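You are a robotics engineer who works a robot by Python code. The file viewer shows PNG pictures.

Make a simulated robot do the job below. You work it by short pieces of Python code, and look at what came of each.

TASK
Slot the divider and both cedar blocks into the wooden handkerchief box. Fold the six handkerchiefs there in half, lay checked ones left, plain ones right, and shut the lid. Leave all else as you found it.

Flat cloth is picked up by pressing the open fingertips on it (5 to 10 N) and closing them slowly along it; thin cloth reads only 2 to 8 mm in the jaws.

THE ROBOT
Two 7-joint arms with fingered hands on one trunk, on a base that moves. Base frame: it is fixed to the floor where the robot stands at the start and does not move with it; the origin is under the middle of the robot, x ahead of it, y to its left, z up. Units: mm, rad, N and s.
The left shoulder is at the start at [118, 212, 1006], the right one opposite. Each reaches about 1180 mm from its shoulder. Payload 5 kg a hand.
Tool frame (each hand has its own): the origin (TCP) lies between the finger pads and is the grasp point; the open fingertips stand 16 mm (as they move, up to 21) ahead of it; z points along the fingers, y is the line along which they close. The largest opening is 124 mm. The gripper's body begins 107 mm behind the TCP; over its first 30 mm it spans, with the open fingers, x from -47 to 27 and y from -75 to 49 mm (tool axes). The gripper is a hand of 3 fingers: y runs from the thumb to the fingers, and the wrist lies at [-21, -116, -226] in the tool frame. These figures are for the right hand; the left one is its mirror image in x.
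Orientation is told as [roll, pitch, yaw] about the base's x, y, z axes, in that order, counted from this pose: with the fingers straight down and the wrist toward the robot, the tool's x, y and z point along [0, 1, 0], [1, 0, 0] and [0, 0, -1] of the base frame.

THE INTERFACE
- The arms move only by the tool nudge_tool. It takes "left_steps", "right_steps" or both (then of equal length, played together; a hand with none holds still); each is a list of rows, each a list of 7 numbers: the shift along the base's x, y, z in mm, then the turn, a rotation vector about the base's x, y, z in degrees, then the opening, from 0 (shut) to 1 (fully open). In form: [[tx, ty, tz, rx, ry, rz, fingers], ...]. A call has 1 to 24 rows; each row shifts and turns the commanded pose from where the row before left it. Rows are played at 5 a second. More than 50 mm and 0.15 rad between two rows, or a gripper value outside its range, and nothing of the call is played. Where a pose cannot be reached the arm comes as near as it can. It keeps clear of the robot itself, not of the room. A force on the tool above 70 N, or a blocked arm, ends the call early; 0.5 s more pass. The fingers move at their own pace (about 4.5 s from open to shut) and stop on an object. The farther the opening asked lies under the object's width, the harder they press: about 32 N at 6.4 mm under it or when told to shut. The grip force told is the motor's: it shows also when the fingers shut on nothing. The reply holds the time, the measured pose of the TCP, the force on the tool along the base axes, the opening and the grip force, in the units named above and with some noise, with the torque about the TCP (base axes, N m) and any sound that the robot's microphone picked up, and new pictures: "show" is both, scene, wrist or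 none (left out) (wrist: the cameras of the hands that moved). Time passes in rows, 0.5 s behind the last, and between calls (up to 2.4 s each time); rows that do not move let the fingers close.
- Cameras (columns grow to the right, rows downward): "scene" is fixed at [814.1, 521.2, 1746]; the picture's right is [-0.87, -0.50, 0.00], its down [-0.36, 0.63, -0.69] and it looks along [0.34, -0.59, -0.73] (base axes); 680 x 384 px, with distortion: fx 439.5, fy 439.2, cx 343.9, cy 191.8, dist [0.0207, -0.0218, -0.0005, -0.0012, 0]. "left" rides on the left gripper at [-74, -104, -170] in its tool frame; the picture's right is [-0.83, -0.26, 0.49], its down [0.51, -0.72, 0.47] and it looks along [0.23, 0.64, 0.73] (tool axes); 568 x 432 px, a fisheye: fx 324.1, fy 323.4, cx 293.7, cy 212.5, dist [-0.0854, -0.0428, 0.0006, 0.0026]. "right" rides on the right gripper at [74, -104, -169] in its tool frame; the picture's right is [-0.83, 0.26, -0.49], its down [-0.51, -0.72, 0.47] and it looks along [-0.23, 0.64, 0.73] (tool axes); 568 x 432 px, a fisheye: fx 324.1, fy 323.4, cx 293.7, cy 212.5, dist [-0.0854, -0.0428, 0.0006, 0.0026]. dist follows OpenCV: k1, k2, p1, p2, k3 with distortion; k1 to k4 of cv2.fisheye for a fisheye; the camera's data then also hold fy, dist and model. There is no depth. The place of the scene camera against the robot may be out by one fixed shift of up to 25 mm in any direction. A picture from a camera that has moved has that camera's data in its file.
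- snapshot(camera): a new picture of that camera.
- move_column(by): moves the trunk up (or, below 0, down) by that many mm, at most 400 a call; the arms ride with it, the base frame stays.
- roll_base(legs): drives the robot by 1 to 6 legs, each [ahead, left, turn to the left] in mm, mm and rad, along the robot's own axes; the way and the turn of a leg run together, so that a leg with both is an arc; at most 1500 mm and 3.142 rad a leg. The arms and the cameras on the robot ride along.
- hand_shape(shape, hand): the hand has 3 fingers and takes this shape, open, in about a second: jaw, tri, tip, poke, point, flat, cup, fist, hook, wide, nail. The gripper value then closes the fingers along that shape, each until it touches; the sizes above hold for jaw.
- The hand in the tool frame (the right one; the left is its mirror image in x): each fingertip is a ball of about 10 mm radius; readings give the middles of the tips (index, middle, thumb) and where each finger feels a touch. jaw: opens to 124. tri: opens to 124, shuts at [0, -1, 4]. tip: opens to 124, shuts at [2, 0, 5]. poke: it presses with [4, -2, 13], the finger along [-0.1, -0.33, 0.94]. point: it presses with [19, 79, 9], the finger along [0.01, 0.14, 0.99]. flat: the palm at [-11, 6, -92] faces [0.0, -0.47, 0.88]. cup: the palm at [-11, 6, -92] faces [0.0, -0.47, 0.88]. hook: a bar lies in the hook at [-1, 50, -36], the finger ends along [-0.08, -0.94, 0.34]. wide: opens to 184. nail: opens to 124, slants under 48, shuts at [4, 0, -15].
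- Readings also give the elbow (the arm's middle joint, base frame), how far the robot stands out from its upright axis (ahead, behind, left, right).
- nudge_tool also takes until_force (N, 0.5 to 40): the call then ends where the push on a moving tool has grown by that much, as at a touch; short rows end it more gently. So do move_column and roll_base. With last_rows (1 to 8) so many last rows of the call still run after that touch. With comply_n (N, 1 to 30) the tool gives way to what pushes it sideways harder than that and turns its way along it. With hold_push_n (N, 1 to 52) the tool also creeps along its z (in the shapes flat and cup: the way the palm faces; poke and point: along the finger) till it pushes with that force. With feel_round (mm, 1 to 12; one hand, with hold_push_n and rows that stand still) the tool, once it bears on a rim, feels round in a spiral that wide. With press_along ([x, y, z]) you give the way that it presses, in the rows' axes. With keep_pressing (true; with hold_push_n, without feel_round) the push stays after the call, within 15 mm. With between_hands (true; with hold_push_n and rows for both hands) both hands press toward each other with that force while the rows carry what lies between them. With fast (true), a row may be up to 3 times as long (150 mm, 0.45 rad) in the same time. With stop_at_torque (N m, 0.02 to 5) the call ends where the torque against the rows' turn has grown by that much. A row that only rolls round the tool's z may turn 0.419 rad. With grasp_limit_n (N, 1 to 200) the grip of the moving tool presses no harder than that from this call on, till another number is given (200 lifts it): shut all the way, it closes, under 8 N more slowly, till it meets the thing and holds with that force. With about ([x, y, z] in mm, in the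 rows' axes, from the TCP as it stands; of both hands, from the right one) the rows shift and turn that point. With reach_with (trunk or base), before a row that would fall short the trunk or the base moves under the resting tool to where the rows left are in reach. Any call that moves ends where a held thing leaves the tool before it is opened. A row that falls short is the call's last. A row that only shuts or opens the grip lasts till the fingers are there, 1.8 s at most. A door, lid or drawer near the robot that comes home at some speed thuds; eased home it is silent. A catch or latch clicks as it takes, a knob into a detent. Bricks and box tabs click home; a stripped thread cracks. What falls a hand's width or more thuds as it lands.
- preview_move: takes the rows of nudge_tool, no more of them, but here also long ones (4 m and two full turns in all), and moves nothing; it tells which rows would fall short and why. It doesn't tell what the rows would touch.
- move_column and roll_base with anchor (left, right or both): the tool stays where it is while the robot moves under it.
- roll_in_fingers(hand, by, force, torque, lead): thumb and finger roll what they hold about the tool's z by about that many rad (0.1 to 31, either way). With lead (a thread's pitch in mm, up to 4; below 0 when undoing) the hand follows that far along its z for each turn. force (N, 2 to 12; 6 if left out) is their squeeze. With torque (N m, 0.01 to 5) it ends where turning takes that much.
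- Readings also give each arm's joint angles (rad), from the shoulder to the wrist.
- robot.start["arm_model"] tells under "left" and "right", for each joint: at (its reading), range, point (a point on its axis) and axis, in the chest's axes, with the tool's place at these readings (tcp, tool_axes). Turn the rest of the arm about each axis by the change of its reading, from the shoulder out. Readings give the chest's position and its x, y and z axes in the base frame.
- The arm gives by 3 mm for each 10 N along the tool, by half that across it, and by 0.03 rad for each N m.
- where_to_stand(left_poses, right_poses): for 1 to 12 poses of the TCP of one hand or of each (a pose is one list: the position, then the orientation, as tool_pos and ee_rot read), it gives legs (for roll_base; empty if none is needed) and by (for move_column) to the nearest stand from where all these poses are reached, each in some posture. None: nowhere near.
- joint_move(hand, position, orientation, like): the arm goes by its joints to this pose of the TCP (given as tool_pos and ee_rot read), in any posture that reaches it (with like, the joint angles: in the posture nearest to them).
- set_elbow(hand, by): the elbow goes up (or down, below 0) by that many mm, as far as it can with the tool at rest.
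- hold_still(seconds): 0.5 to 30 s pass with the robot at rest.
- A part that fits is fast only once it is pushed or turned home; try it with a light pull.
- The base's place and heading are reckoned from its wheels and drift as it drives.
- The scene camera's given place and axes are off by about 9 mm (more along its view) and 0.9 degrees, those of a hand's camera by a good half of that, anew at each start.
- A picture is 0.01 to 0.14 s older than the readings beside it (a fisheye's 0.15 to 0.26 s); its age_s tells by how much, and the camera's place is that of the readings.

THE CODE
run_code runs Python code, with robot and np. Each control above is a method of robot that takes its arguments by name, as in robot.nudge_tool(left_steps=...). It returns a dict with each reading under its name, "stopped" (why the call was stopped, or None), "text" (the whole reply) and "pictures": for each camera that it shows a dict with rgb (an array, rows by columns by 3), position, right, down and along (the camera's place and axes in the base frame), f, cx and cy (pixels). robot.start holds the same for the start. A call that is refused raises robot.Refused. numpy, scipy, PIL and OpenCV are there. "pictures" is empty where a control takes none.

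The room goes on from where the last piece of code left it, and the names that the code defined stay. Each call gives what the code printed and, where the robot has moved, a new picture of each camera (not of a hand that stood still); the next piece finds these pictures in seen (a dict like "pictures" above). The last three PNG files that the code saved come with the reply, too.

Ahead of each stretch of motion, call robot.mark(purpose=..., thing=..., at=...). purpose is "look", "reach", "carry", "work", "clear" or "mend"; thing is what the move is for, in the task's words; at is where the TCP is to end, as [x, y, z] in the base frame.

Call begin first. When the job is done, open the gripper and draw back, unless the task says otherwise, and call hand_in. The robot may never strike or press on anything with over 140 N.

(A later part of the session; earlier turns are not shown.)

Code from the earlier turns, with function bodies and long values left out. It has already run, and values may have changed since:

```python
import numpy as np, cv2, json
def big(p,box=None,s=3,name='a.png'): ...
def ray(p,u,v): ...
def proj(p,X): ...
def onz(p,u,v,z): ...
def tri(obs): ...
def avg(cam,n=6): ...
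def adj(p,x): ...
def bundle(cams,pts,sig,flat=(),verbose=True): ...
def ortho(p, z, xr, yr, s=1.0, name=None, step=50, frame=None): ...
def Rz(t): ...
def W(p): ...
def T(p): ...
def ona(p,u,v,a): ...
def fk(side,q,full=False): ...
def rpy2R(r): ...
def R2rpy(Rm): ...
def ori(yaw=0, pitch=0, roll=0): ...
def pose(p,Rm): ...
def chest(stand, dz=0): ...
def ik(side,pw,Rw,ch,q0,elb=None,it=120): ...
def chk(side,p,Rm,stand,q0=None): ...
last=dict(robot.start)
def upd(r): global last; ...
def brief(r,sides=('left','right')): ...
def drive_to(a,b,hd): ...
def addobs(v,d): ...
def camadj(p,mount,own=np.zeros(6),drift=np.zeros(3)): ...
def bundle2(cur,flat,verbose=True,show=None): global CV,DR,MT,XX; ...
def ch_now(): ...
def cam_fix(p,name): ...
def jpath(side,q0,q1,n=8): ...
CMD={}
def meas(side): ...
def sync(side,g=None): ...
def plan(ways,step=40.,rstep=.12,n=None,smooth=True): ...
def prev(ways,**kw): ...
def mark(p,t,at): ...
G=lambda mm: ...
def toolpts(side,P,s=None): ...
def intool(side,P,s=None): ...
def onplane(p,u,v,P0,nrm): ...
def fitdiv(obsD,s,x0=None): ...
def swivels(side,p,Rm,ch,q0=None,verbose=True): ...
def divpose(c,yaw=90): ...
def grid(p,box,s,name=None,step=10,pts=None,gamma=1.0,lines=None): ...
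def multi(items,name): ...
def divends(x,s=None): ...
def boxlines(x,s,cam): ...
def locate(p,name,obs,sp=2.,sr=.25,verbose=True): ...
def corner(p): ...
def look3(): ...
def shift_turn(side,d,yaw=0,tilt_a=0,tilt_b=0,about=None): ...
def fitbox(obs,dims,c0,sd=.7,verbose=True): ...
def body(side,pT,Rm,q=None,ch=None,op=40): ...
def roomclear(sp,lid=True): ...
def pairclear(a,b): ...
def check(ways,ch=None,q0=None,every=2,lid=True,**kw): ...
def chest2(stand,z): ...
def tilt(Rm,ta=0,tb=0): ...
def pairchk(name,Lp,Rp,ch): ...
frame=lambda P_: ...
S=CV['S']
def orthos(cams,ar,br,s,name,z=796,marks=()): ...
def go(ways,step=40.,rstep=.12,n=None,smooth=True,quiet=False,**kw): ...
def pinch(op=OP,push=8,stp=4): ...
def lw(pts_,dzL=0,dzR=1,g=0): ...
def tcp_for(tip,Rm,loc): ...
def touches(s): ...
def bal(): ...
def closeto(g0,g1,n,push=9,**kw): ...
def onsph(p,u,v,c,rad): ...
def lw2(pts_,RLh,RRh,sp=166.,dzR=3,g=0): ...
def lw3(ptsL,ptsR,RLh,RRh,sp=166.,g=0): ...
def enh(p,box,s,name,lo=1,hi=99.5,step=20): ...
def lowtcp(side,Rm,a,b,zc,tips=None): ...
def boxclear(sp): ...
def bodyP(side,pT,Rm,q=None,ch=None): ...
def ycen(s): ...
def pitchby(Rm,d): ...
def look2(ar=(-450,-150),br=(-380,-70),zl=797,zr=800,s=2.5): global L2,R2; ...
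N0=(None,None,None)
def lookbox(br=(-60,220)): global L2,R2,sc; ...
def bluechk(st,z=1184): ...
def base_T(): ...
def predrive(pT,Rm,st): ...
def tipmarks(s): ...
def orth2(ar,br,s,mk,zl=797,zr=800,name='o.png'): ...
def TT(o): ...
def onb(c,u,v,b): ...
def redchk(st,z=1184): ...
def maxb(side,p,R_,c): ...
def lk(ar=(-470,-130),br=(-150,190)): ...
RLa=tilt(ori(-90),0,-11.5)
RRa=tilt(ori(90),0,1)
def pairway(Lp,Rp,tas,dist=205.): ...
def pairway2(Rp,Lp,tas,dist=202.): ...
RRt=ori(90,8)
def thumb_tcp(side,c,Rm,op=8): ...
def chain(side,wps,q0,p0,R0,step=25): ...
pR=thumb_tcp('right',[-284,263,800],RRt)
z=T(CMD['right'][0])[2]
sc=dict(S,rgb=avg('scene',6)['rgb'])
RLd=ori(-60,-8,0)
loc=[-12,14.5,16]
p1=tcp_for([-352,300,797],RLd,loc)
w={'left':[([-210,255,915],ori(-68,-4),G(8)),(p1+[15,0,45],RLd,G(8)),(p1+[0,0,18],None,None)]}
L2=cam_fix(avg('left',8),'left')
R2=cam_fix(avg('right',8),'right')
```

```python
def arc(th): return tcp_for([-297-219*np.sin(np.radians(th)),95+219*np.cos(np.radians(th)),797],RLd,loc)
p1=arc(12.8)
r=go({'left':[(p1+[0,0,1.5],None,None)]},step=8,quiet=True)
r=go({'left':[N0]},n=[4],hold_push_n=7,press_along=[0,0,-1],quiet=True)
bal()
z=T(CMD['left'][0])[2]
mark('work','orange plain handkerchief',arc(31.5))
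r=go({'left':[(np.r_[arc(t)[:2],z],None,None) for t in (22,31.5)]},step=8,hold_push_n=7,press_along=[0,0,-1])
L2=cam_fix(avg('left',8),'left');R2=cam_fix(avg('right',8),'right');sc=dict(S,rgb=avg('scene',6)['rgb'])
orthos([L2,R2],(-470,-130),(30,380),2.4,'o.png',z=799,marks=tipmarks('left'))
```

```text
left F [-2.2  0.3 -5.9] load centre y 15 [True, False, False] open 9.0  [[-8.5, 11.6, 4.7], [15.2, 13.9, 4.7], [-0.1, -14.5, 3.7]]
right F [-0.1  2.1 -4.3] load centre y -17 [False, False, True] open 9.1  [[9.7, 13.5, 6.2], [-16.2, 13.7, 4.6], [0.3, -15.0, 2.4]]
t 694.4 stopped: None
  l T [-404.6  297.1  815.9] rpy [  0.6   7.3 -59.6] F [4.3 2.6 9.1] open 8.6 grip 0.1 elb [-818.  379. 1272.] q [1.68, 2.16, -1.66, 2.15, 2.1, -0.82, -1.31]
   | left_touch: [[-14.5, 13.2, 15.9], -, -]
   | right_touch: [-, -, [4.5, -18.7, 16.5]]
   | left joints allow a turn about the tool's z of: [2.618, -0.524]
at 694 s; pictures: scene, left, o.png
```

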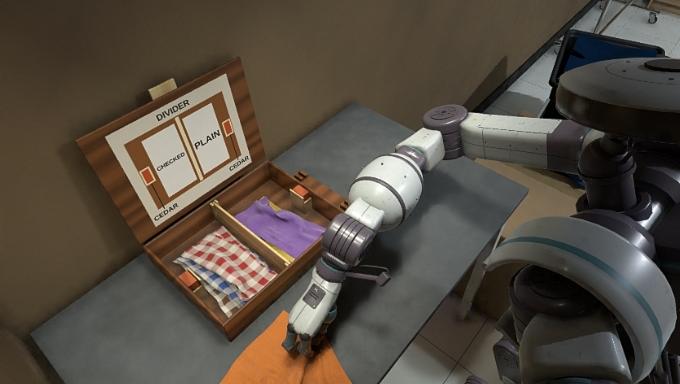

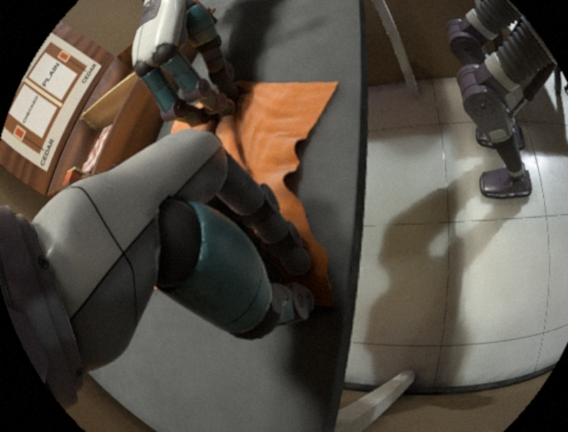

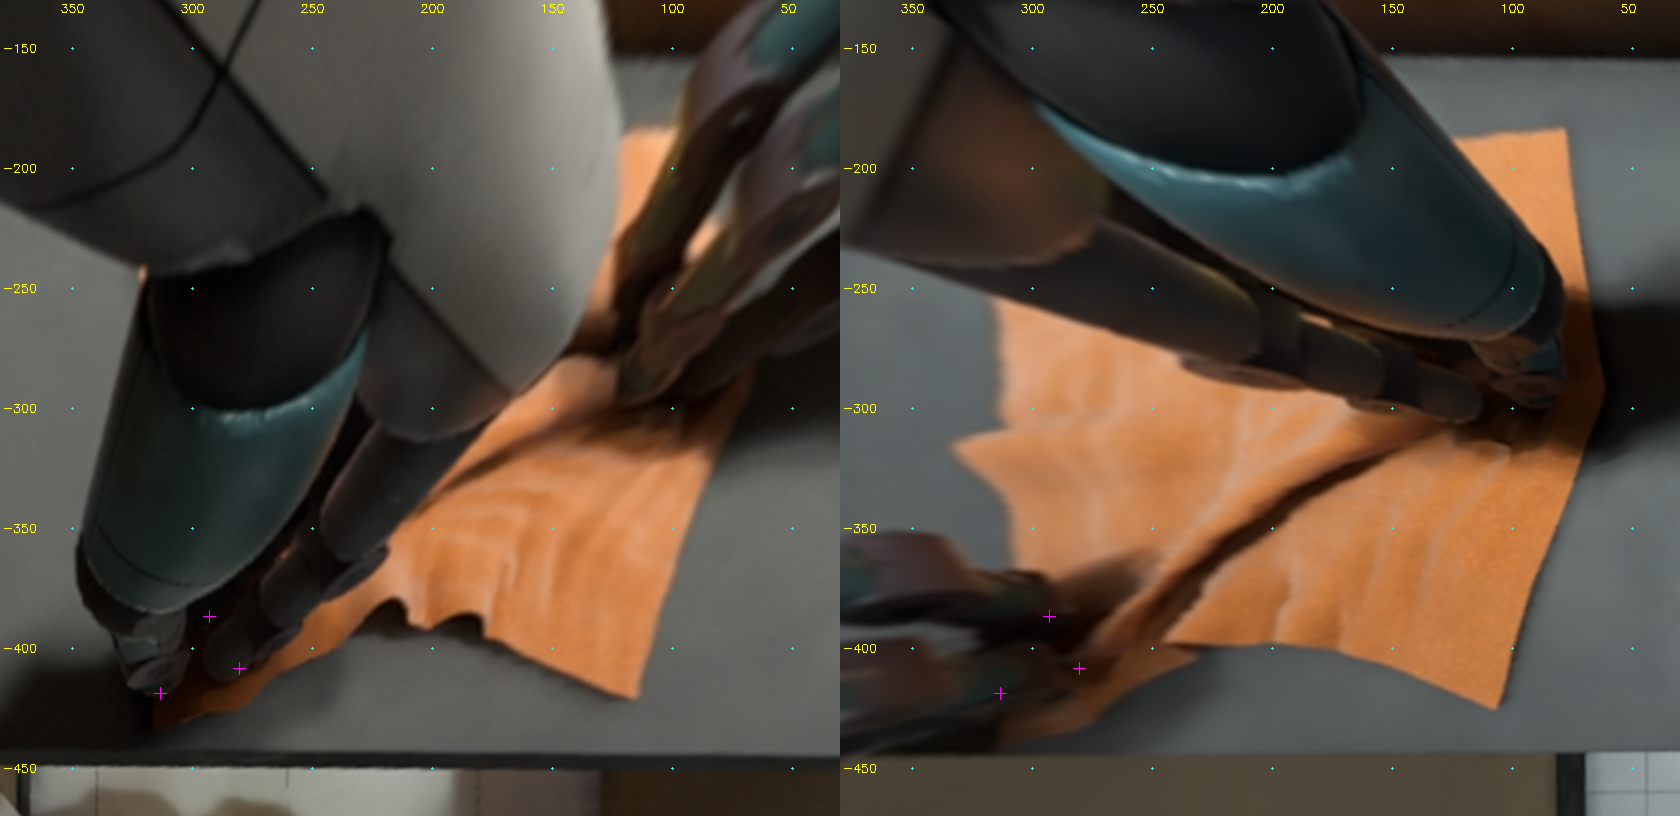

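```python
p1=thumb_tcp('right',[-396,124,800],RRt);print(p1)
w={'right':[([-298,103,840],None,None),(p1+[12,-3,24],None,None),(p1+[0,0,1.5],None,None)]}
check(w,step=22,every=2)
mark('reach','orange plain handkerchief',p1)
r=go(w,step=[14,26,10],quiet=True)
r=go({'right':[N0]},n=[4],hold_push_n=7,press_along=[0,0,-1],quiet=True)
bal()
z=T(CMD['right'][0])[2]
mark('work','orange plain handkerchief',p1+[-8,-46,0])
r=go({'right':[([p1[0]-8,p1[1]-46,z],None,None)]},step=7,hold_push_n=7,press_along=[0,0,-1])
L2=cam_fix(avg('left',8),'left');R2=cam_fix(avg('right',8),'right');sc=dict(S,rgb=avg('scene',6)['rgb'])
orthos([sc,L2,R2],(-470,-130),(20,370),1.7,'o.png',z=799,marks=tipmarks('right'))
```

```text
[-392.   140.6  818.5]
0 (116, 2, 1) l e0 elb[-815, 380, 1273] {} | r e0 elb[-229, -485, 1009] {}
2 (104, 2, 1) l e0 elb[-815, 380, 1273] {} | r e0 elb[-228, -476, 1011] {}
4 (71, 2, 1) l e0 elb[-815, 380, 1273] {} | r e0 elb[-232, -452, 1004] {}
6 (52, 2, 1) l e0 elb[-815, 380, 1273] {} | r e0 elb[-236, -431, 997] {}
8 (52, 2, 1) l e0 elb[-815, 380, 1273] {} | r e0 elb[-243, -427, 982] {}
left F [ 4.4 -2.7 -7.9] load centre y 14 [True, False, False] open 9.8  [[-9.2, 13.2, 5.0], [15.2, 13.9, 4.7], [-0.1, -14.5, 3.7]]
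right F [-0.6 -1.  -7.6] load centre y -18 [False, False, True] open 6.0  [[9.7, 13.5, 6.2], [-16.2, 13.7, 4.6], [-0.8, -15.1, 4.6]]
t 699.7 stopped: None
  r T [-400.3   97.6  819.4] rpy [ 0.3 -8.7 89.9] F [1.  5.1 8.1] open 7.8 grip 0.0 elb [-246. -470.  968.] q [1.68, -0.02, -1.62, 2.04, 0.84, -0.99, 0.45]
   | left_touch: [[-13.9, 15.6, 16.2], -, -]
   | right_touch: [-, -, [4.7, -15.9, 15.4]]
   | right joints allow a turn about the tool's z of: [1.396, -2.094]
at 700 s; pictures: scene, right, o.png
```

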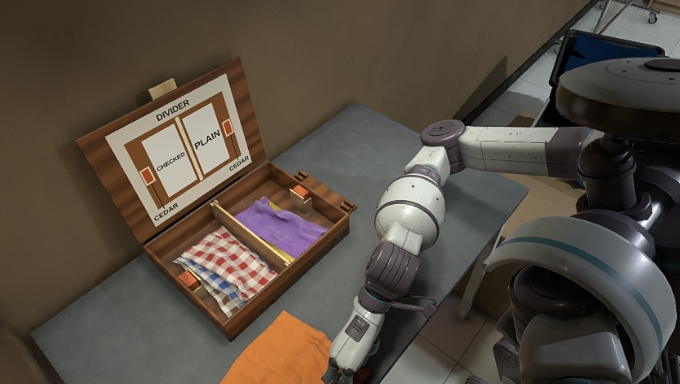

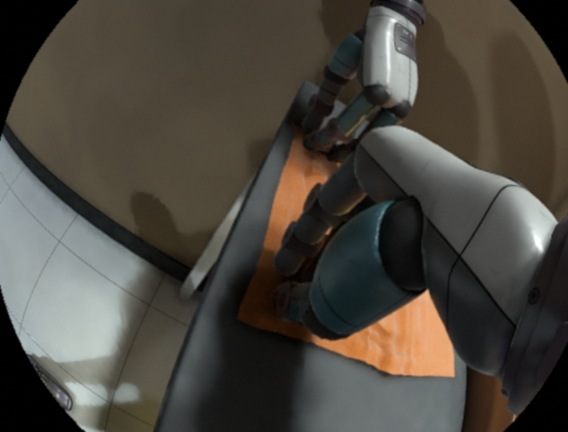

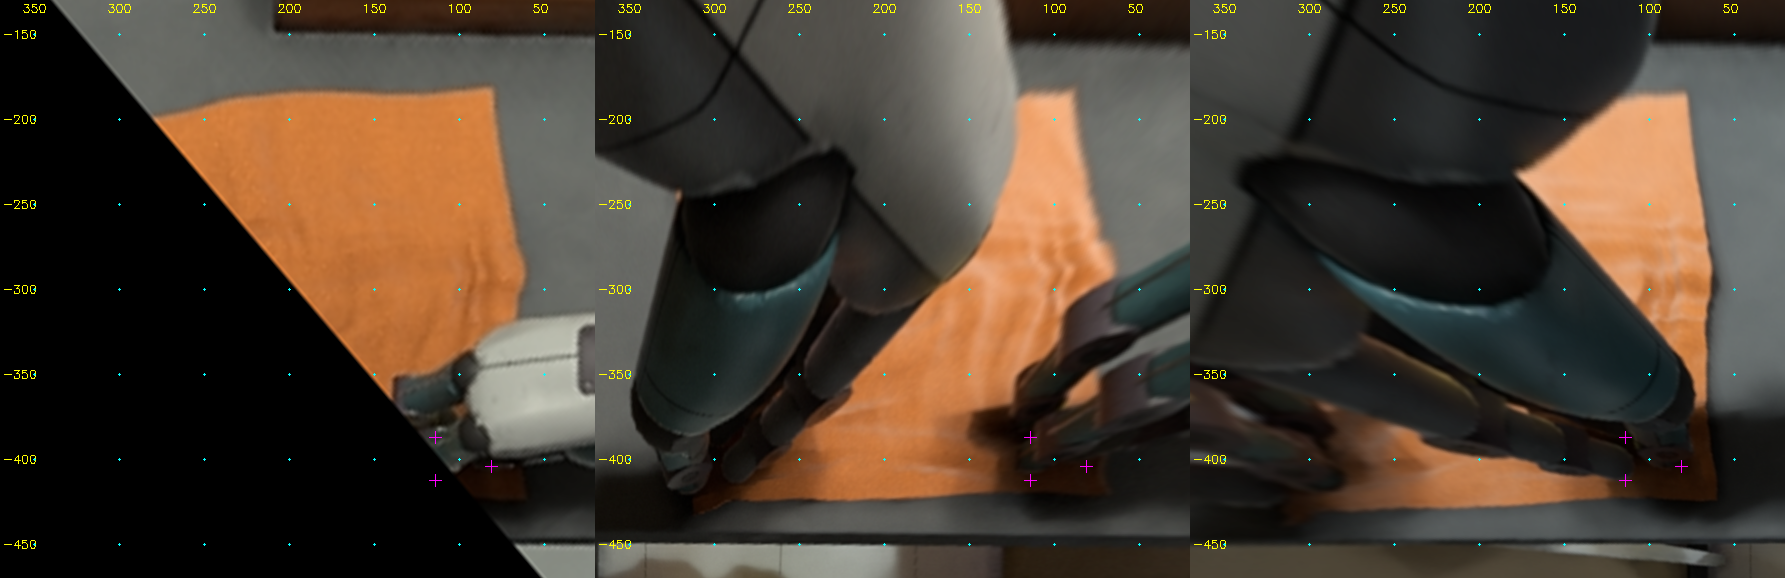

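```python
RLg=tilt(ori(-93,-2.5),0,-5);RRg=ori(88,-3.3)
w={'left':[([-400,297,845],None,None),([-290,262,865],ori(-78,-5),G(46)),([-196,208,836],RLg,G(46))],
   'right':[([-400,98,842],None,None),([-401,135,846],ori(89,2),G(46)),([-403,194,839],RRg,G(46))]}
_=prev(w,step=26);check(w,step=26,every=2)
mark('reach','orange plain handkerchief',[-196,208,815])
r=go(w,step=[16,26,22])
def lk(ar=(-470,-130),br=(30,370)):
    global L2,R2
    L2=cam_fix(avg('left',8),'left');R2=cam_fix(avg('right',8),'right')
    mk=tipmarks('left')+tipmarks('right')
    orth2(ar,br,2.5,mk)
    multi([(L2,(250,190,420,380),4.5,dict(step=20,gamma=.7)),(R2,(195,195,365,385),4.5,dict(step=20,gamma=.7))],'m.png')
lk();print(np.round(tipmarks('left')+tipmarks('right')))
```

```text
12 rows; every row is in reach
left fingertips at the last pose, as now bent (base frame): [[1163.0, 297.0, 830.0], [1187.0, 291.0, 832.0], [1179.0, 323.0, 834.0]]
right fingertips at the last pose, as now bent (base frame): [[963.0, 351.0, 833.0], [987.0, 346.0, 833.0], [966.0, 324.0, 836.0]]
0 (97, 2, 1) l e0 elb[-820, 377, 1277] {} | r e0 elb[-241, -467, 979] {}
2 (59, 1, 1) l e0 elb[-811, 382, 1272] {} | r e0 elb[-237, -454, 989] {}
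4 (55, 1, 1) l e0 elb[-764, 401, 1252] {'left': (34, 17)} | r e0 elb[-236, -430, 999] {}
6 (77, 1, 1) l e0 elb[-709, 415, 1228] {'left': (20, 17)} | r e0 elb[-236, -403, 1008] {}
8 (91, 2, 7) l e0 elb[-668, 421, 1210] {'left': (14, 17)} | r e0 elb[-239, -375, 1015] {}
10 (111, 7, 7) l e0 elb[-625, 423, 1191] {'left': (12, 17)} | r e0 elb[-245, -345, 1021] {}
11 (106, 11, 7) l e0 elb[-603, 422, 1182] {'left': (13, 17)} | r e0 elb[-249, -328, 1024] {}
t 703.2 stopped: None
  l T [-195.3  206.5  836.5] rpy [  5.    2.4 -92.4] F [0.1 0.  0.2] open 46.6 grip 0.0 elb [-602.  422. 1183.] q [1.71, 1.66, -1.42, 1.9, 2.14, -1.12, -1.52]
  r T [-402.7  194.2  838.4] rpy [ 0.2  2.8 88.3] F [ 0.4 -0.   1. ] open 44.0 grip 0.0 elb [-250. -331. 1020.] q [1.76, -0.32, -1.6, 1.74, 1.0, -1.16, 0.45]
   | left joints allow a turn about the tool's z of: [2.094, -1.047]
   | right joints allow a turn about the tool's z of: [0.698, -0.873]
[[-207.  174.  818.]
 [-182.  173.  820.]
 [-196.  246.  822.]
 [-414.  226.  821.]
 [-389.  226.  821.]
 [-408.  157.  824.]]
at 703 s; pictures: scene, right, left, o.png, m.png
```

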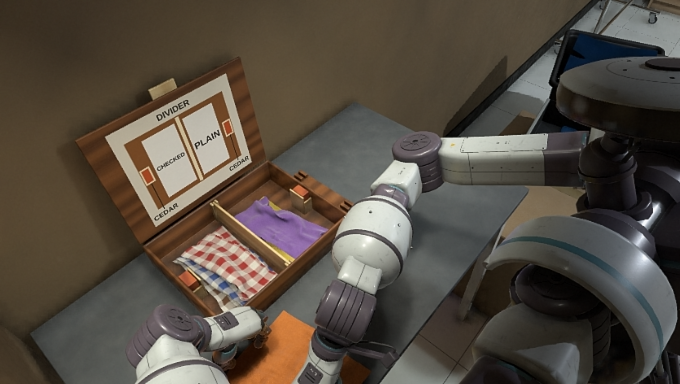

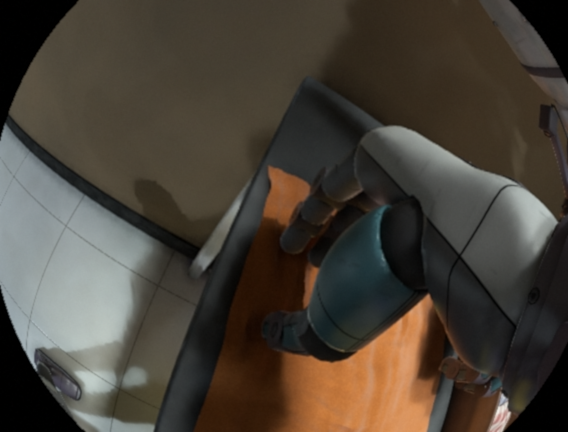

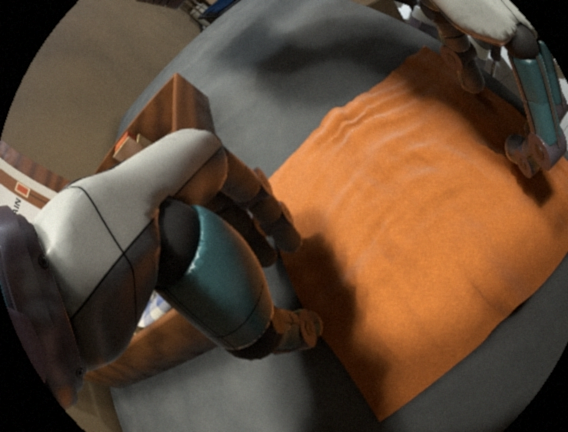

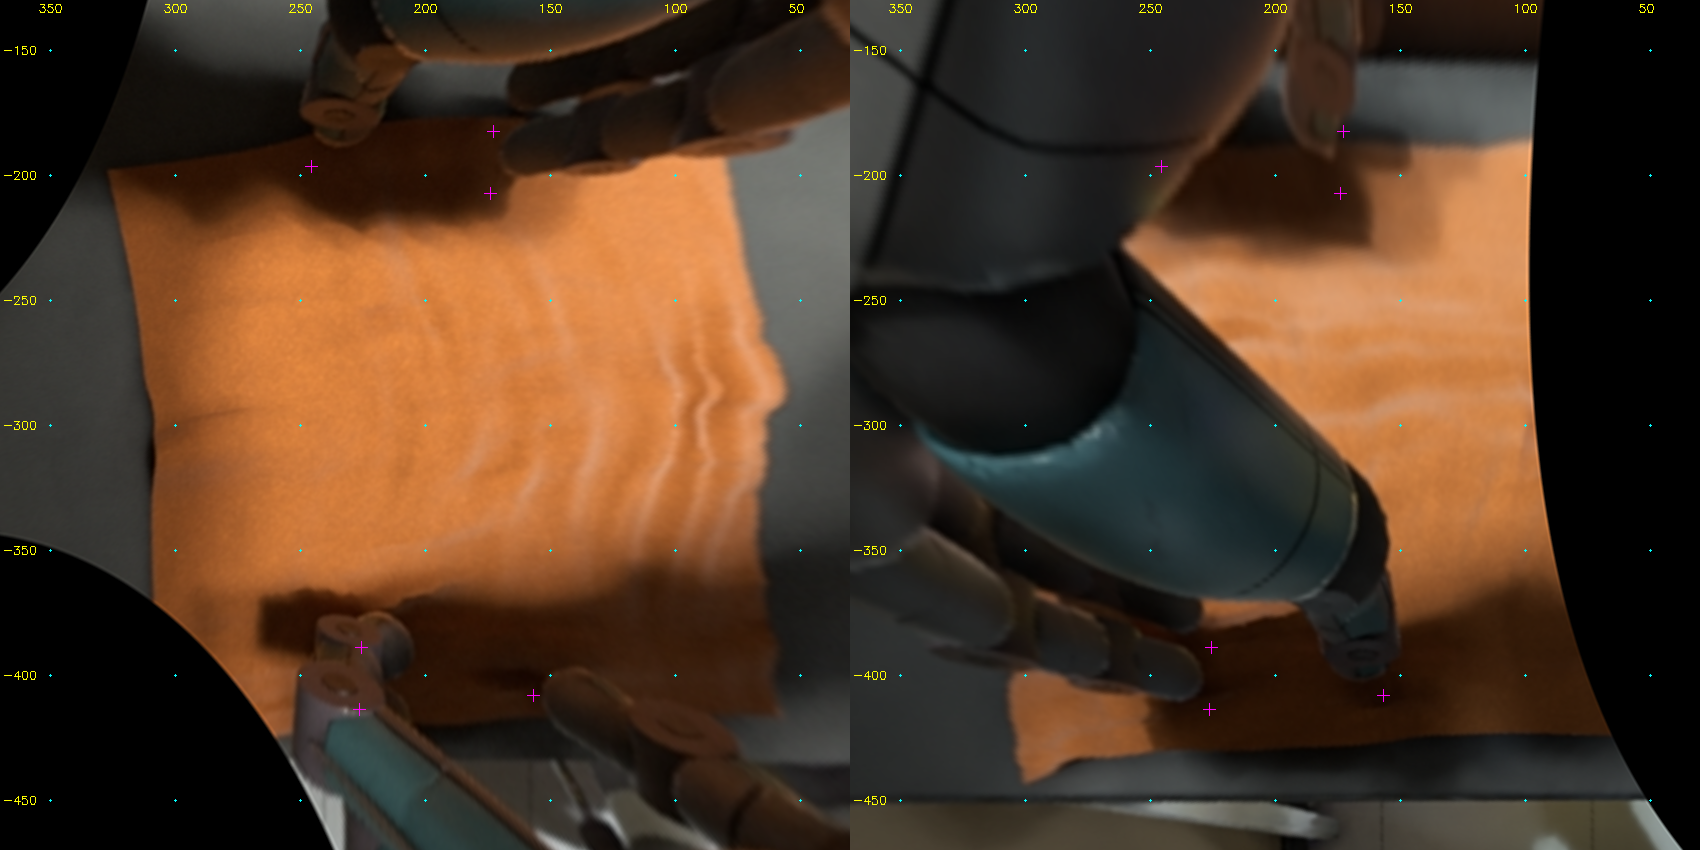

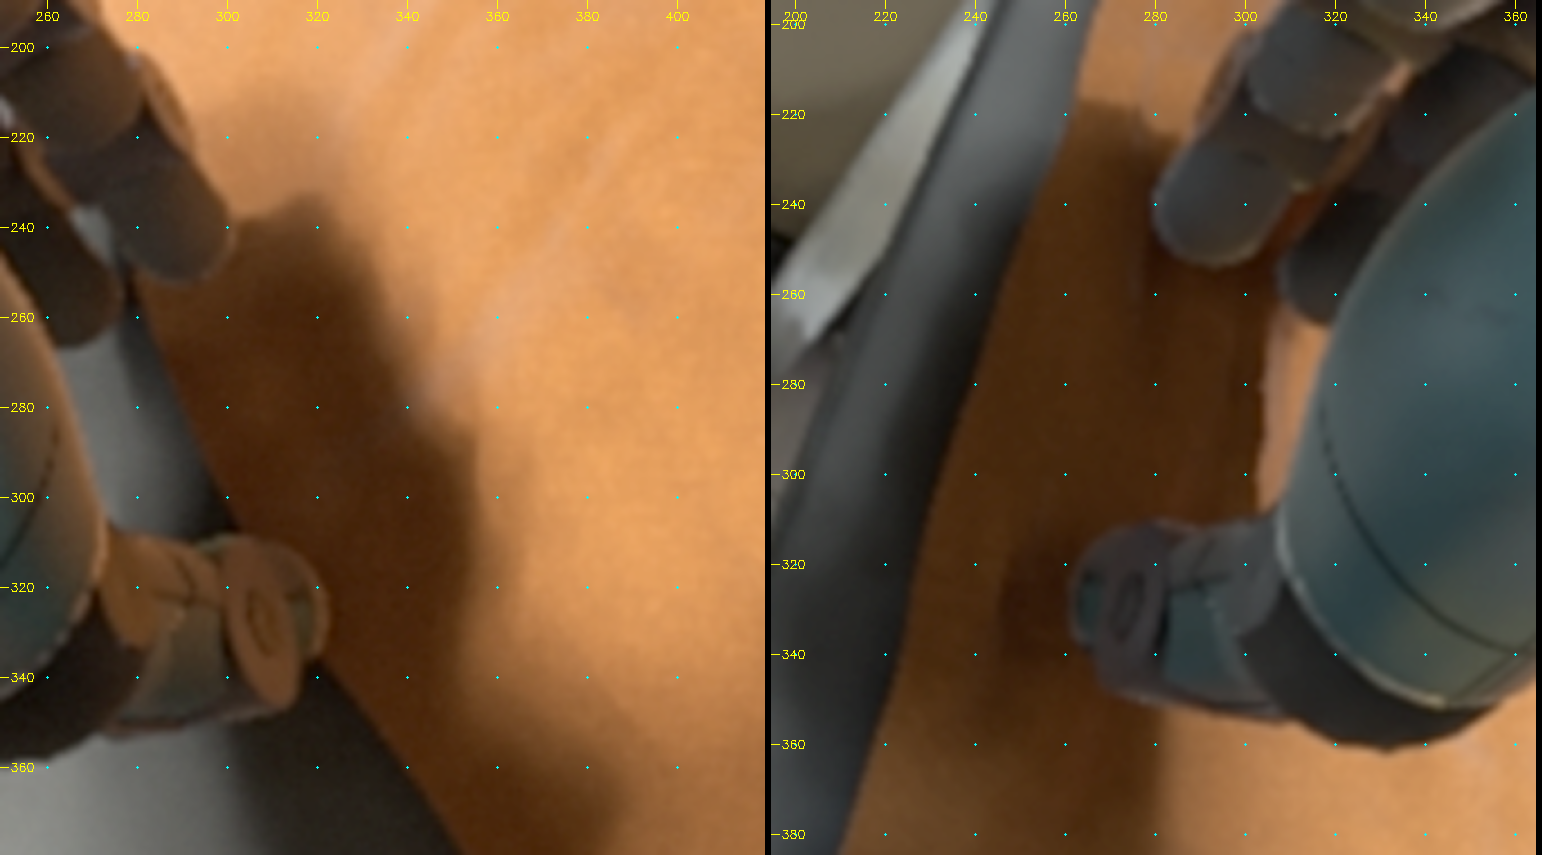

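```python
RLg=tilt(ori(-98,-2.5),0,-5)
mark('work','orange plain handkerchief',[-204,233,815])
r=go({'left':[([-200,202,817],RLg,None)],'right':[([-404,191,821],None,None)]},n=[4],quiet=True)
r=go({'left':[N0],'right':[N0]},n=[4],hold_push_n=7,press_along=[0,0,-1],quiet=True)
bal();print(np.round(tipmarks('left')+tipmarks('right')))
zl=T(CMD['left'][0])[2];zr=T(CMD['right'][0])[2]
r=go({'left':[([-204,232,zl],None,None)],'right':[([-403,161,zr],None,None)]},n=[8],hold_push_n=7,press_along=[0,0,-1])
bal();print(np.round(tipmarks('left')+tipmarks('right')))
lk()
```

```text
left F [-0.1 -0.5 -7.4] load centre y 41 [True, False, False] open 46.6  [[-8.4, 31.5, 5.1], [15.4, 32.3, 4.6], [-0.1, -33.6, 3.0]]
right F [-2.1 -0.4 -6.2] load centre y 36 [True, False, False] open 44.3  [[8.4, 31.4, 5.2], [-15.8, 32.8, 5.6], [-0.4, -34.4, 3.8]]
[[-214.  169.  797.]
 [-189.  165.  800.]
 [-196.  239.  801.]
 [-415.  224.  802.]
 [-390.  224.  802.]
 [-409.  154.  805.]]
t 707.7 stopped: None
  l T [-203.5  227.8  816.1] rpy [  5.2   2.  -97.6] F [-0.4 -4.2  8. ] open 46.7 grip 0.0 elb [-601.  422. 1180.] q [1.68, 1.66, -1.43, 1.85, 2.17, -1.16, -1.68]
  r T [-404.1  161.8  818.7] rpy [ 0.2  2.2 88.4] F [0.7 1.1 6.4] open 45.4 grip 0.0 elb [-249. -364.  994.] q [1.72, -0.25, -1.61, 1.82, 0.96, -1.17, 0.45]
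   | left_touch: [[-13.1, 34.7, 15.8], -, -]
   | right_touch: [[14.4, 30.6, 15.4], -, -]
   | left joints allow a turn about the tool's z of: [1.92, -1.047]
   | right joints allow a turn about the tool's z of: [1.047, -1.222]
left F [ 0.9  3.9 -8.1] load centre y 33 [True, False, False] open 46.7  [[-7.7, 31.9, 5.3], [15.4, 32.3, 4.6], [-0.1, -33.6, 3.0]]
right F [-0.7  0.8 -6.4] load centre y 22 [True, False, False] open 45.4  [[8.4, 30.1, 5.5], [-16.4, 34.9, 4.2], [-0.4, -34.4, 3.8]]
[[-218.  196.  798.]
 [-194.  193.  800.]
 [-201.  267.  801.]
 [-415.  195.  801.]
 [-390.  194.  801.]
 [-409.  124.  804.]]
at 708 s; pictures: scene, right, left, o.png, m.png
```

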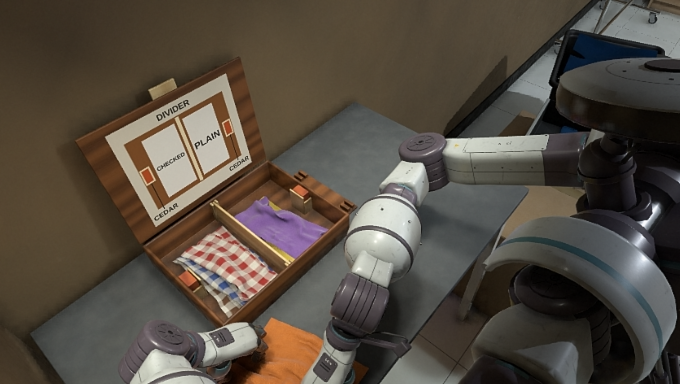

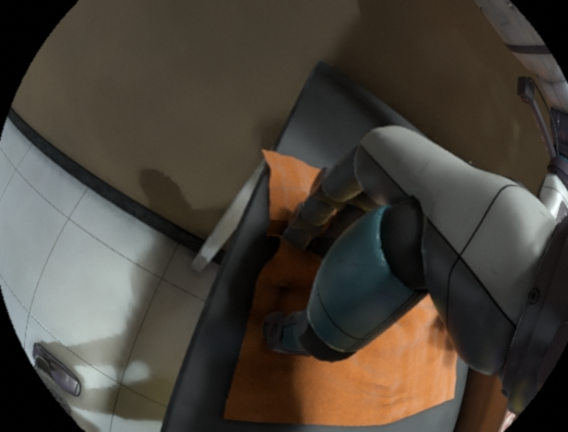

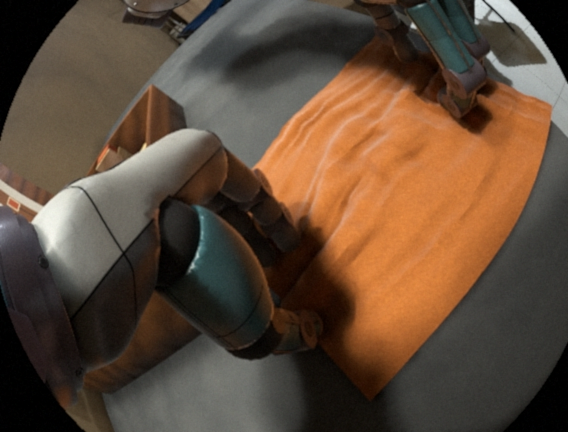

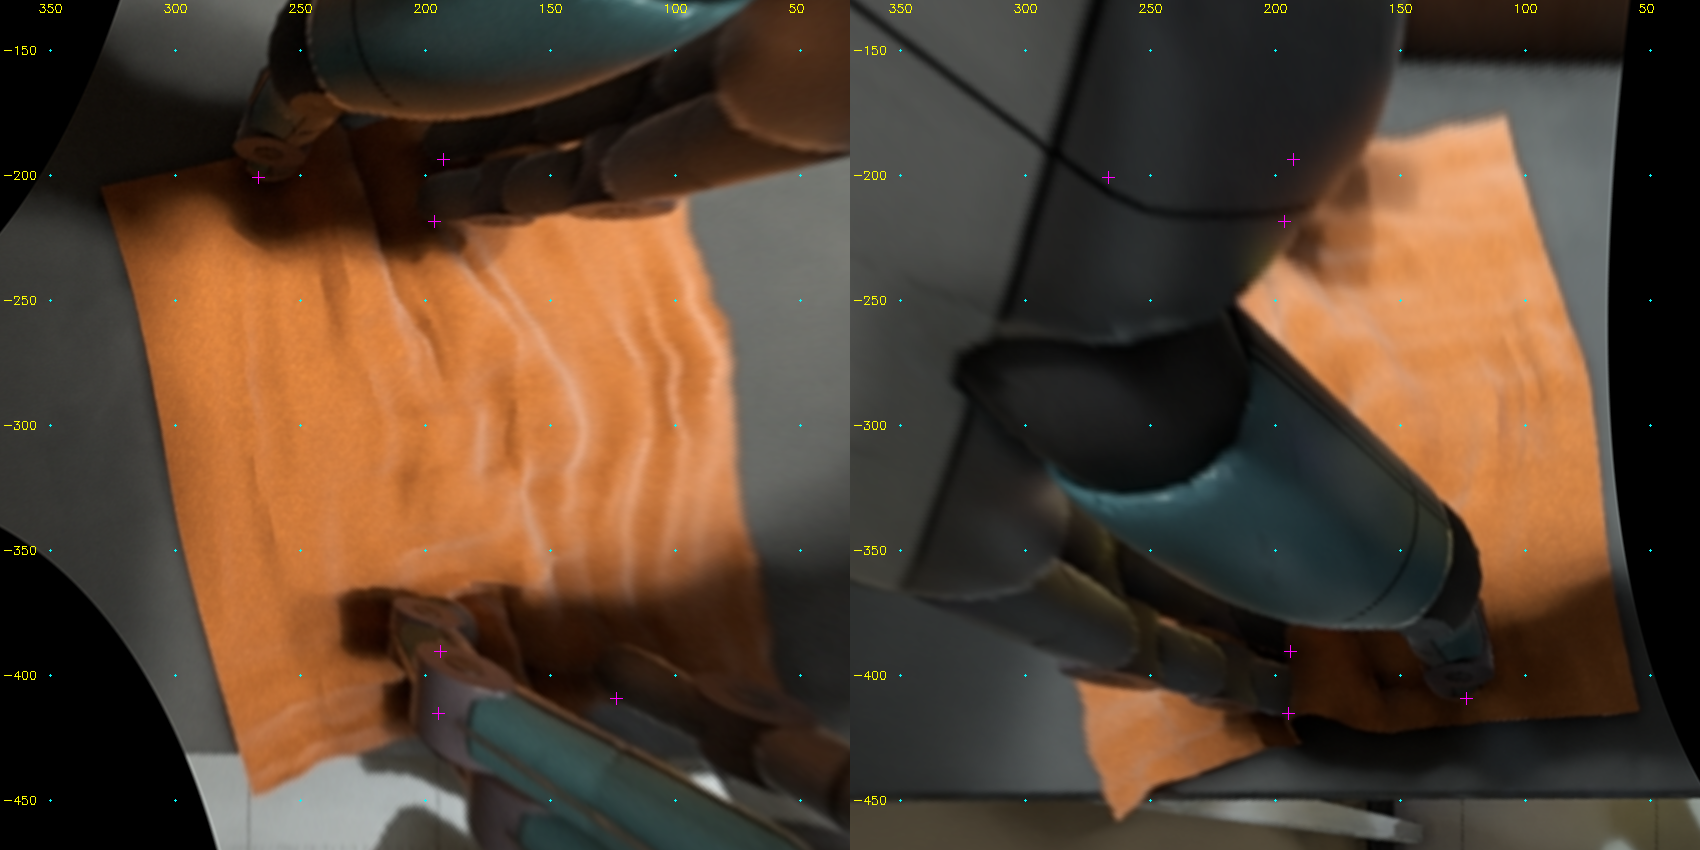

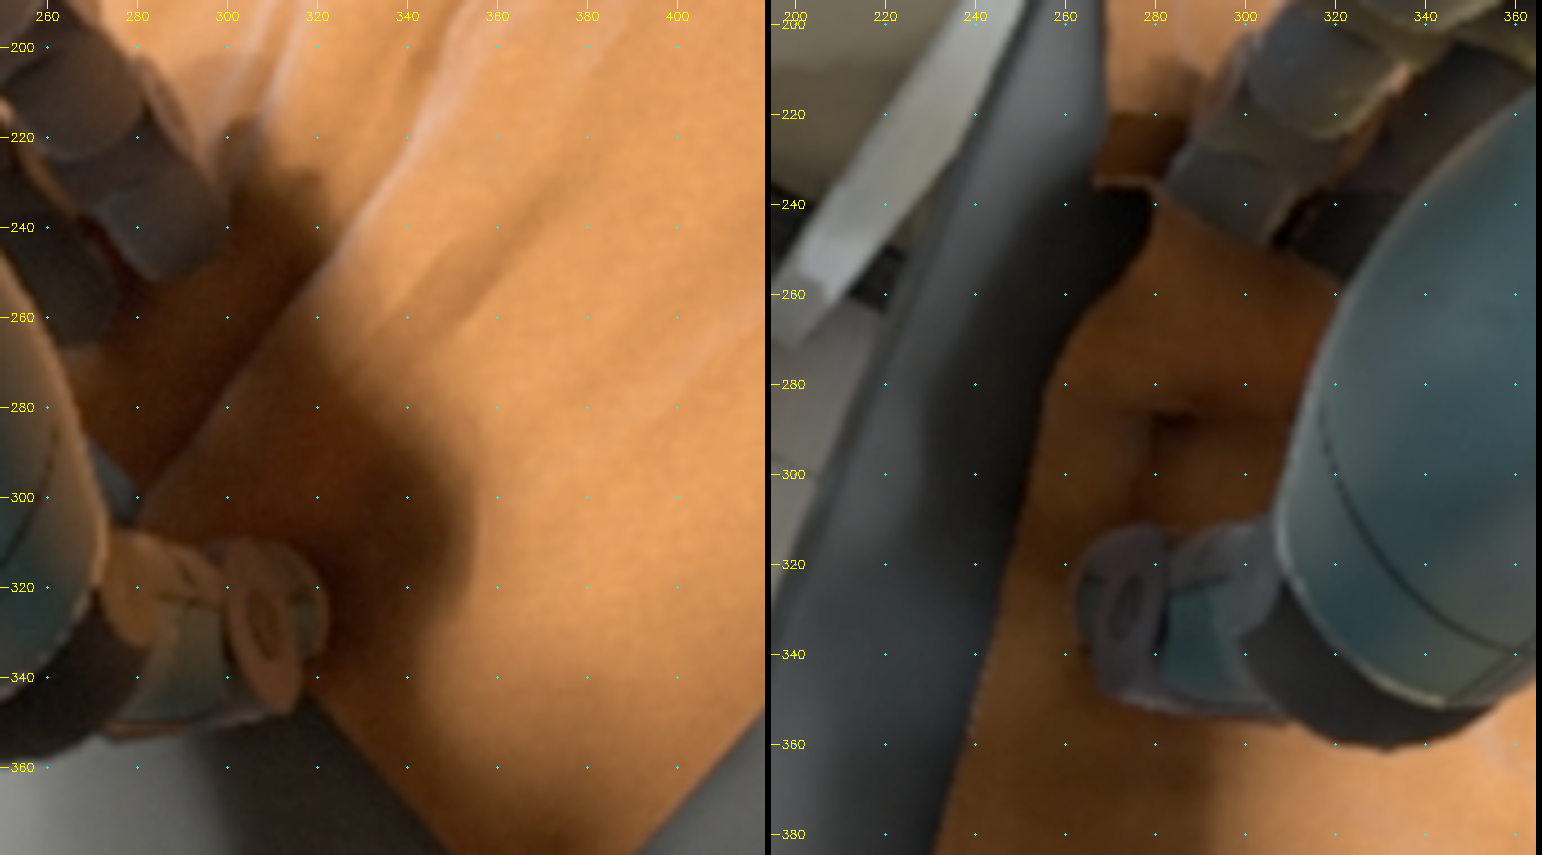

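```python
RL1=tilt(ori(-98,0.3),0,-5);RR1=ori(88,-0.4)
zl=T(CMD['left'][0])[2];zr=T(CMD['right'][0])[2]
r=go({'left':[([-204,231,zl-1.3],RL1,None),N0],'right':[([-403,161,zr-1.3],RR1,None),N0]},n=[3,3],hold_push_n=5.5,press_along=[0,0,-1],quiet=True)
bal()
r=go({'left':[(None,None,0)],'right':[(None,None,0)]},n=[14],hold_push_n=5)
bal()
lk()
```

```text
left F [-1.2 -1.1 -7.5] load centre y 2 [True, False, True] open 43.7  [[-8.8, 30.6, 4.9], [15.4, 32.3, 4.6], [0.1, -32.6, 3.8]]
right F [-0.6 -1.6 -6.3] load centre y 8 [True, False, True] open 45.8  [[7.6, 33.4, 4.9], [-15.1, 32.3, 5.2], [-0.4, -34.4, 3.8]]
t 715.6 stopped: None
  l T [-203.4  229.1  815.2] rpy [  5.2  -0.2 -97.7] F [-1.3 -0.7  4.3] open 0.0 grip 7.8 elb [-600.  422. 1180.] q [1.67, 1.65, -1.43, 1.82, 2.22, -1.17, -1.72]
  r T [-403.6  162.1  818.8] rpy [ 0.3  0.  88.3] F [-0.4  0.9  4.4] open 0.0 grip 6.6 elb [-250. -373.  986.] q [1.7, -0.23, -1.61, 1.84, 0.92, -1.14, 0.46]
   | left_mean force: [-1.36, -0.67, 4.86]
   | left_touch: [[-13.9, 9.5, 16.5], -, -]
   | right_mean force: [0.08, 1.17, 4.87]
   | left joints allow a turn about the tool's z of: [1.92, -1.047]
   | right joints allow a turn about the tool's z of: [1.047, -1.222]
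left F [-0.8  0.8 -4.4] load centre y 14 [True, False, False] open 0.0  [[-8.0, 7.4, 5.9], [16.3, 1.5, 3.5], [-0.6, -8.6, 4.3]]
right F [ 0.4  0.9 -4.4] load centre y 4 [False, False, False] open 0.0  [[9.9, 4.6, 5.0], [-15.8, 4.4, 5.4], [0.6, -13.8, 5.0]]
at 716 s; pictures: scene, right, left, o.png, m.png
```

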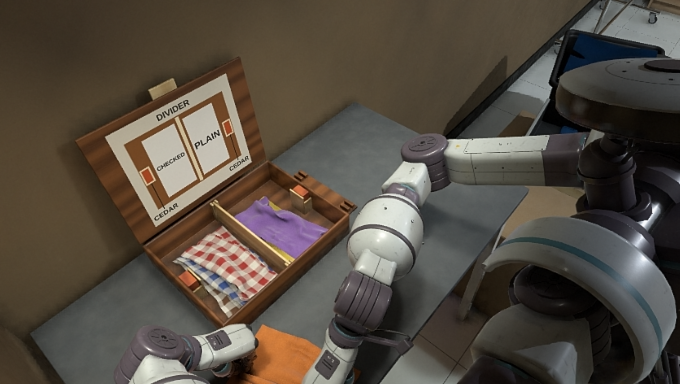

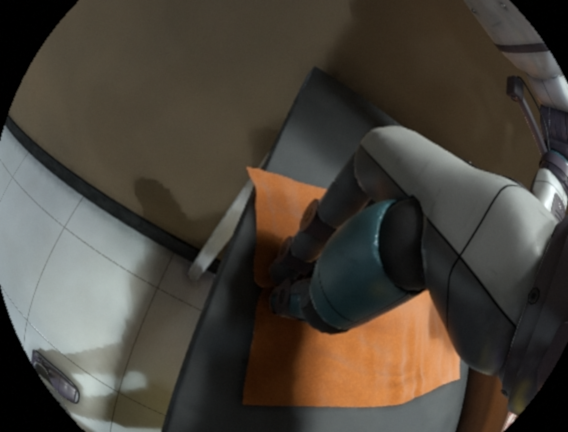

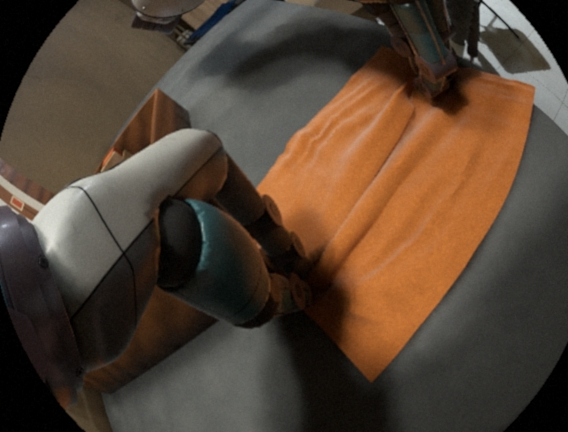

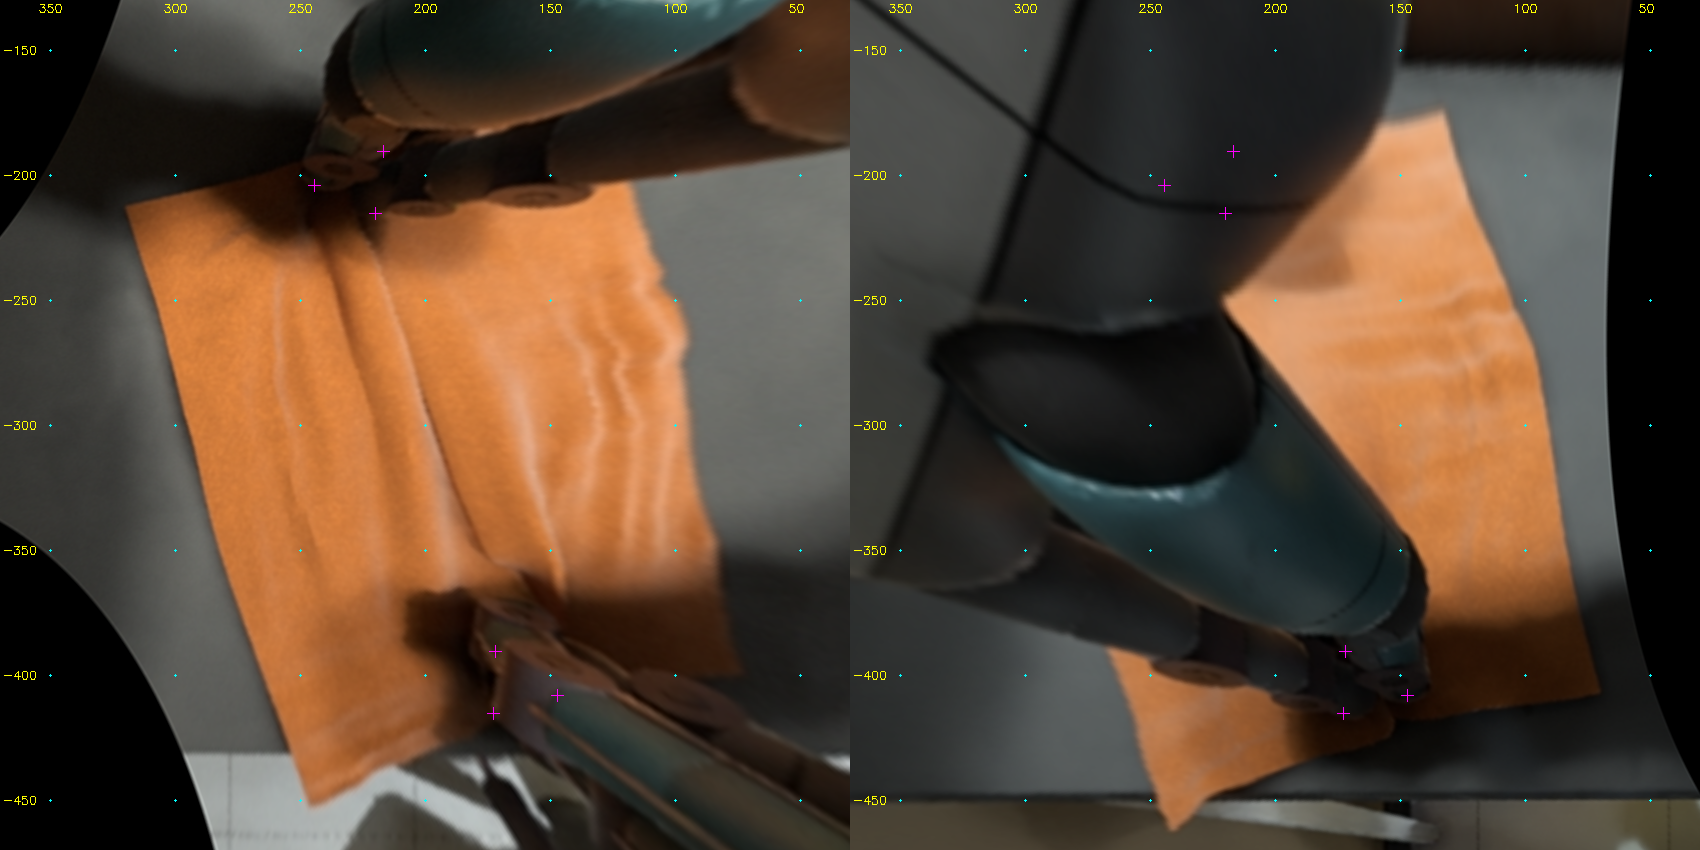

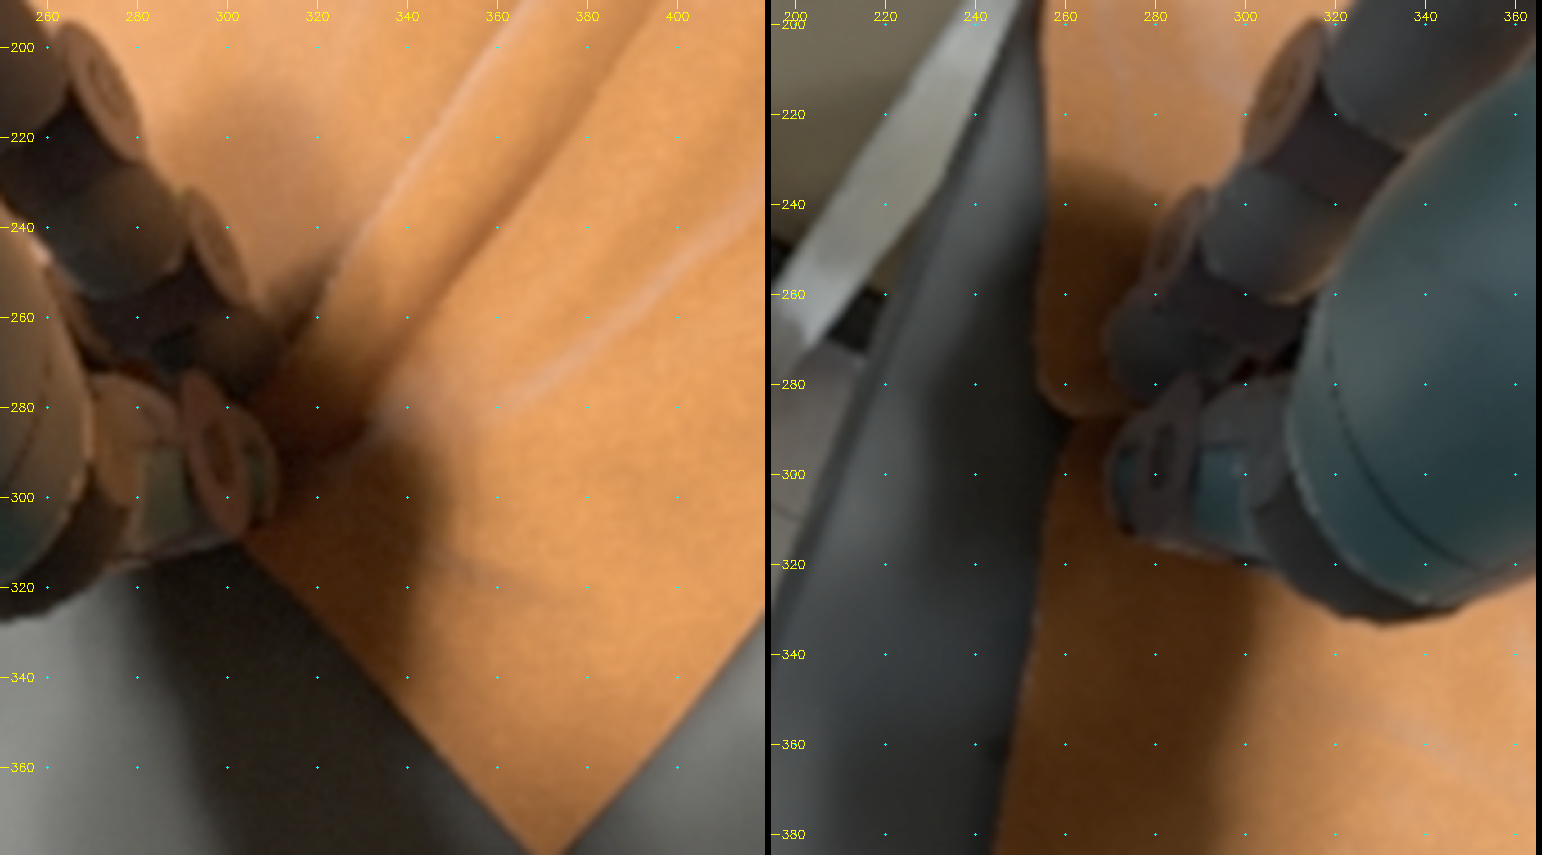

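```python
mark('carry','orange plain handkerchief',[-204,229,836])
r=go({'left':[([-204,230,818],None,0),N0,([-204,229,836],None,0)],'right':[([-403,161,821],None,0),N0,([-403,162,839],None,0)]},n=[2,2,4])
bal()
lk()
```

```text
t 717.6 stopped: None
  l T [-203.7  227.9  834.9] rpy [  5.2  -0.1 -97.7] F [-0.1  0.4 -0.1] open 0.0 grip 7.5 elb [-605.  422. 1183.] q [1.68, 1.67, -1.4, 1.84, 2.22, -1.2, -1.69]
  r T [-402.8  162.1  838.3] rpy [ 0.3  0.1 88.2] F [ 0.8 -0.5  0.5] open 0.0 grip 8.1 elb [-247. -370.  995.] q [1.72, -0.24, -1.58, 1.85, 0.95, -1.17, 0.46]
   | left joints allow a turn about the tool's z of: [1.92, -1.047]
   | right joints allow a turn about the tool's z of: [1.047, -1.222]
left F [-0.1 -0.4  0.1] load centre y nan [False, False, False] open 0.0  [[-8.0, 7.4, 5.9], [15.4, 0.2, 3.9], [1.2, -7.7, 2.9]]
right F [-0.8 -0.4 -0.5] load centre y nan [False, False, False] open 0.0  [[8.9, 1.9, 4.7], [-16.1, 1.4, 3.6], [-2.1, -13.3, 5.3]]
at 718 s; pictures: scene, right, left, o.png, m.png
```

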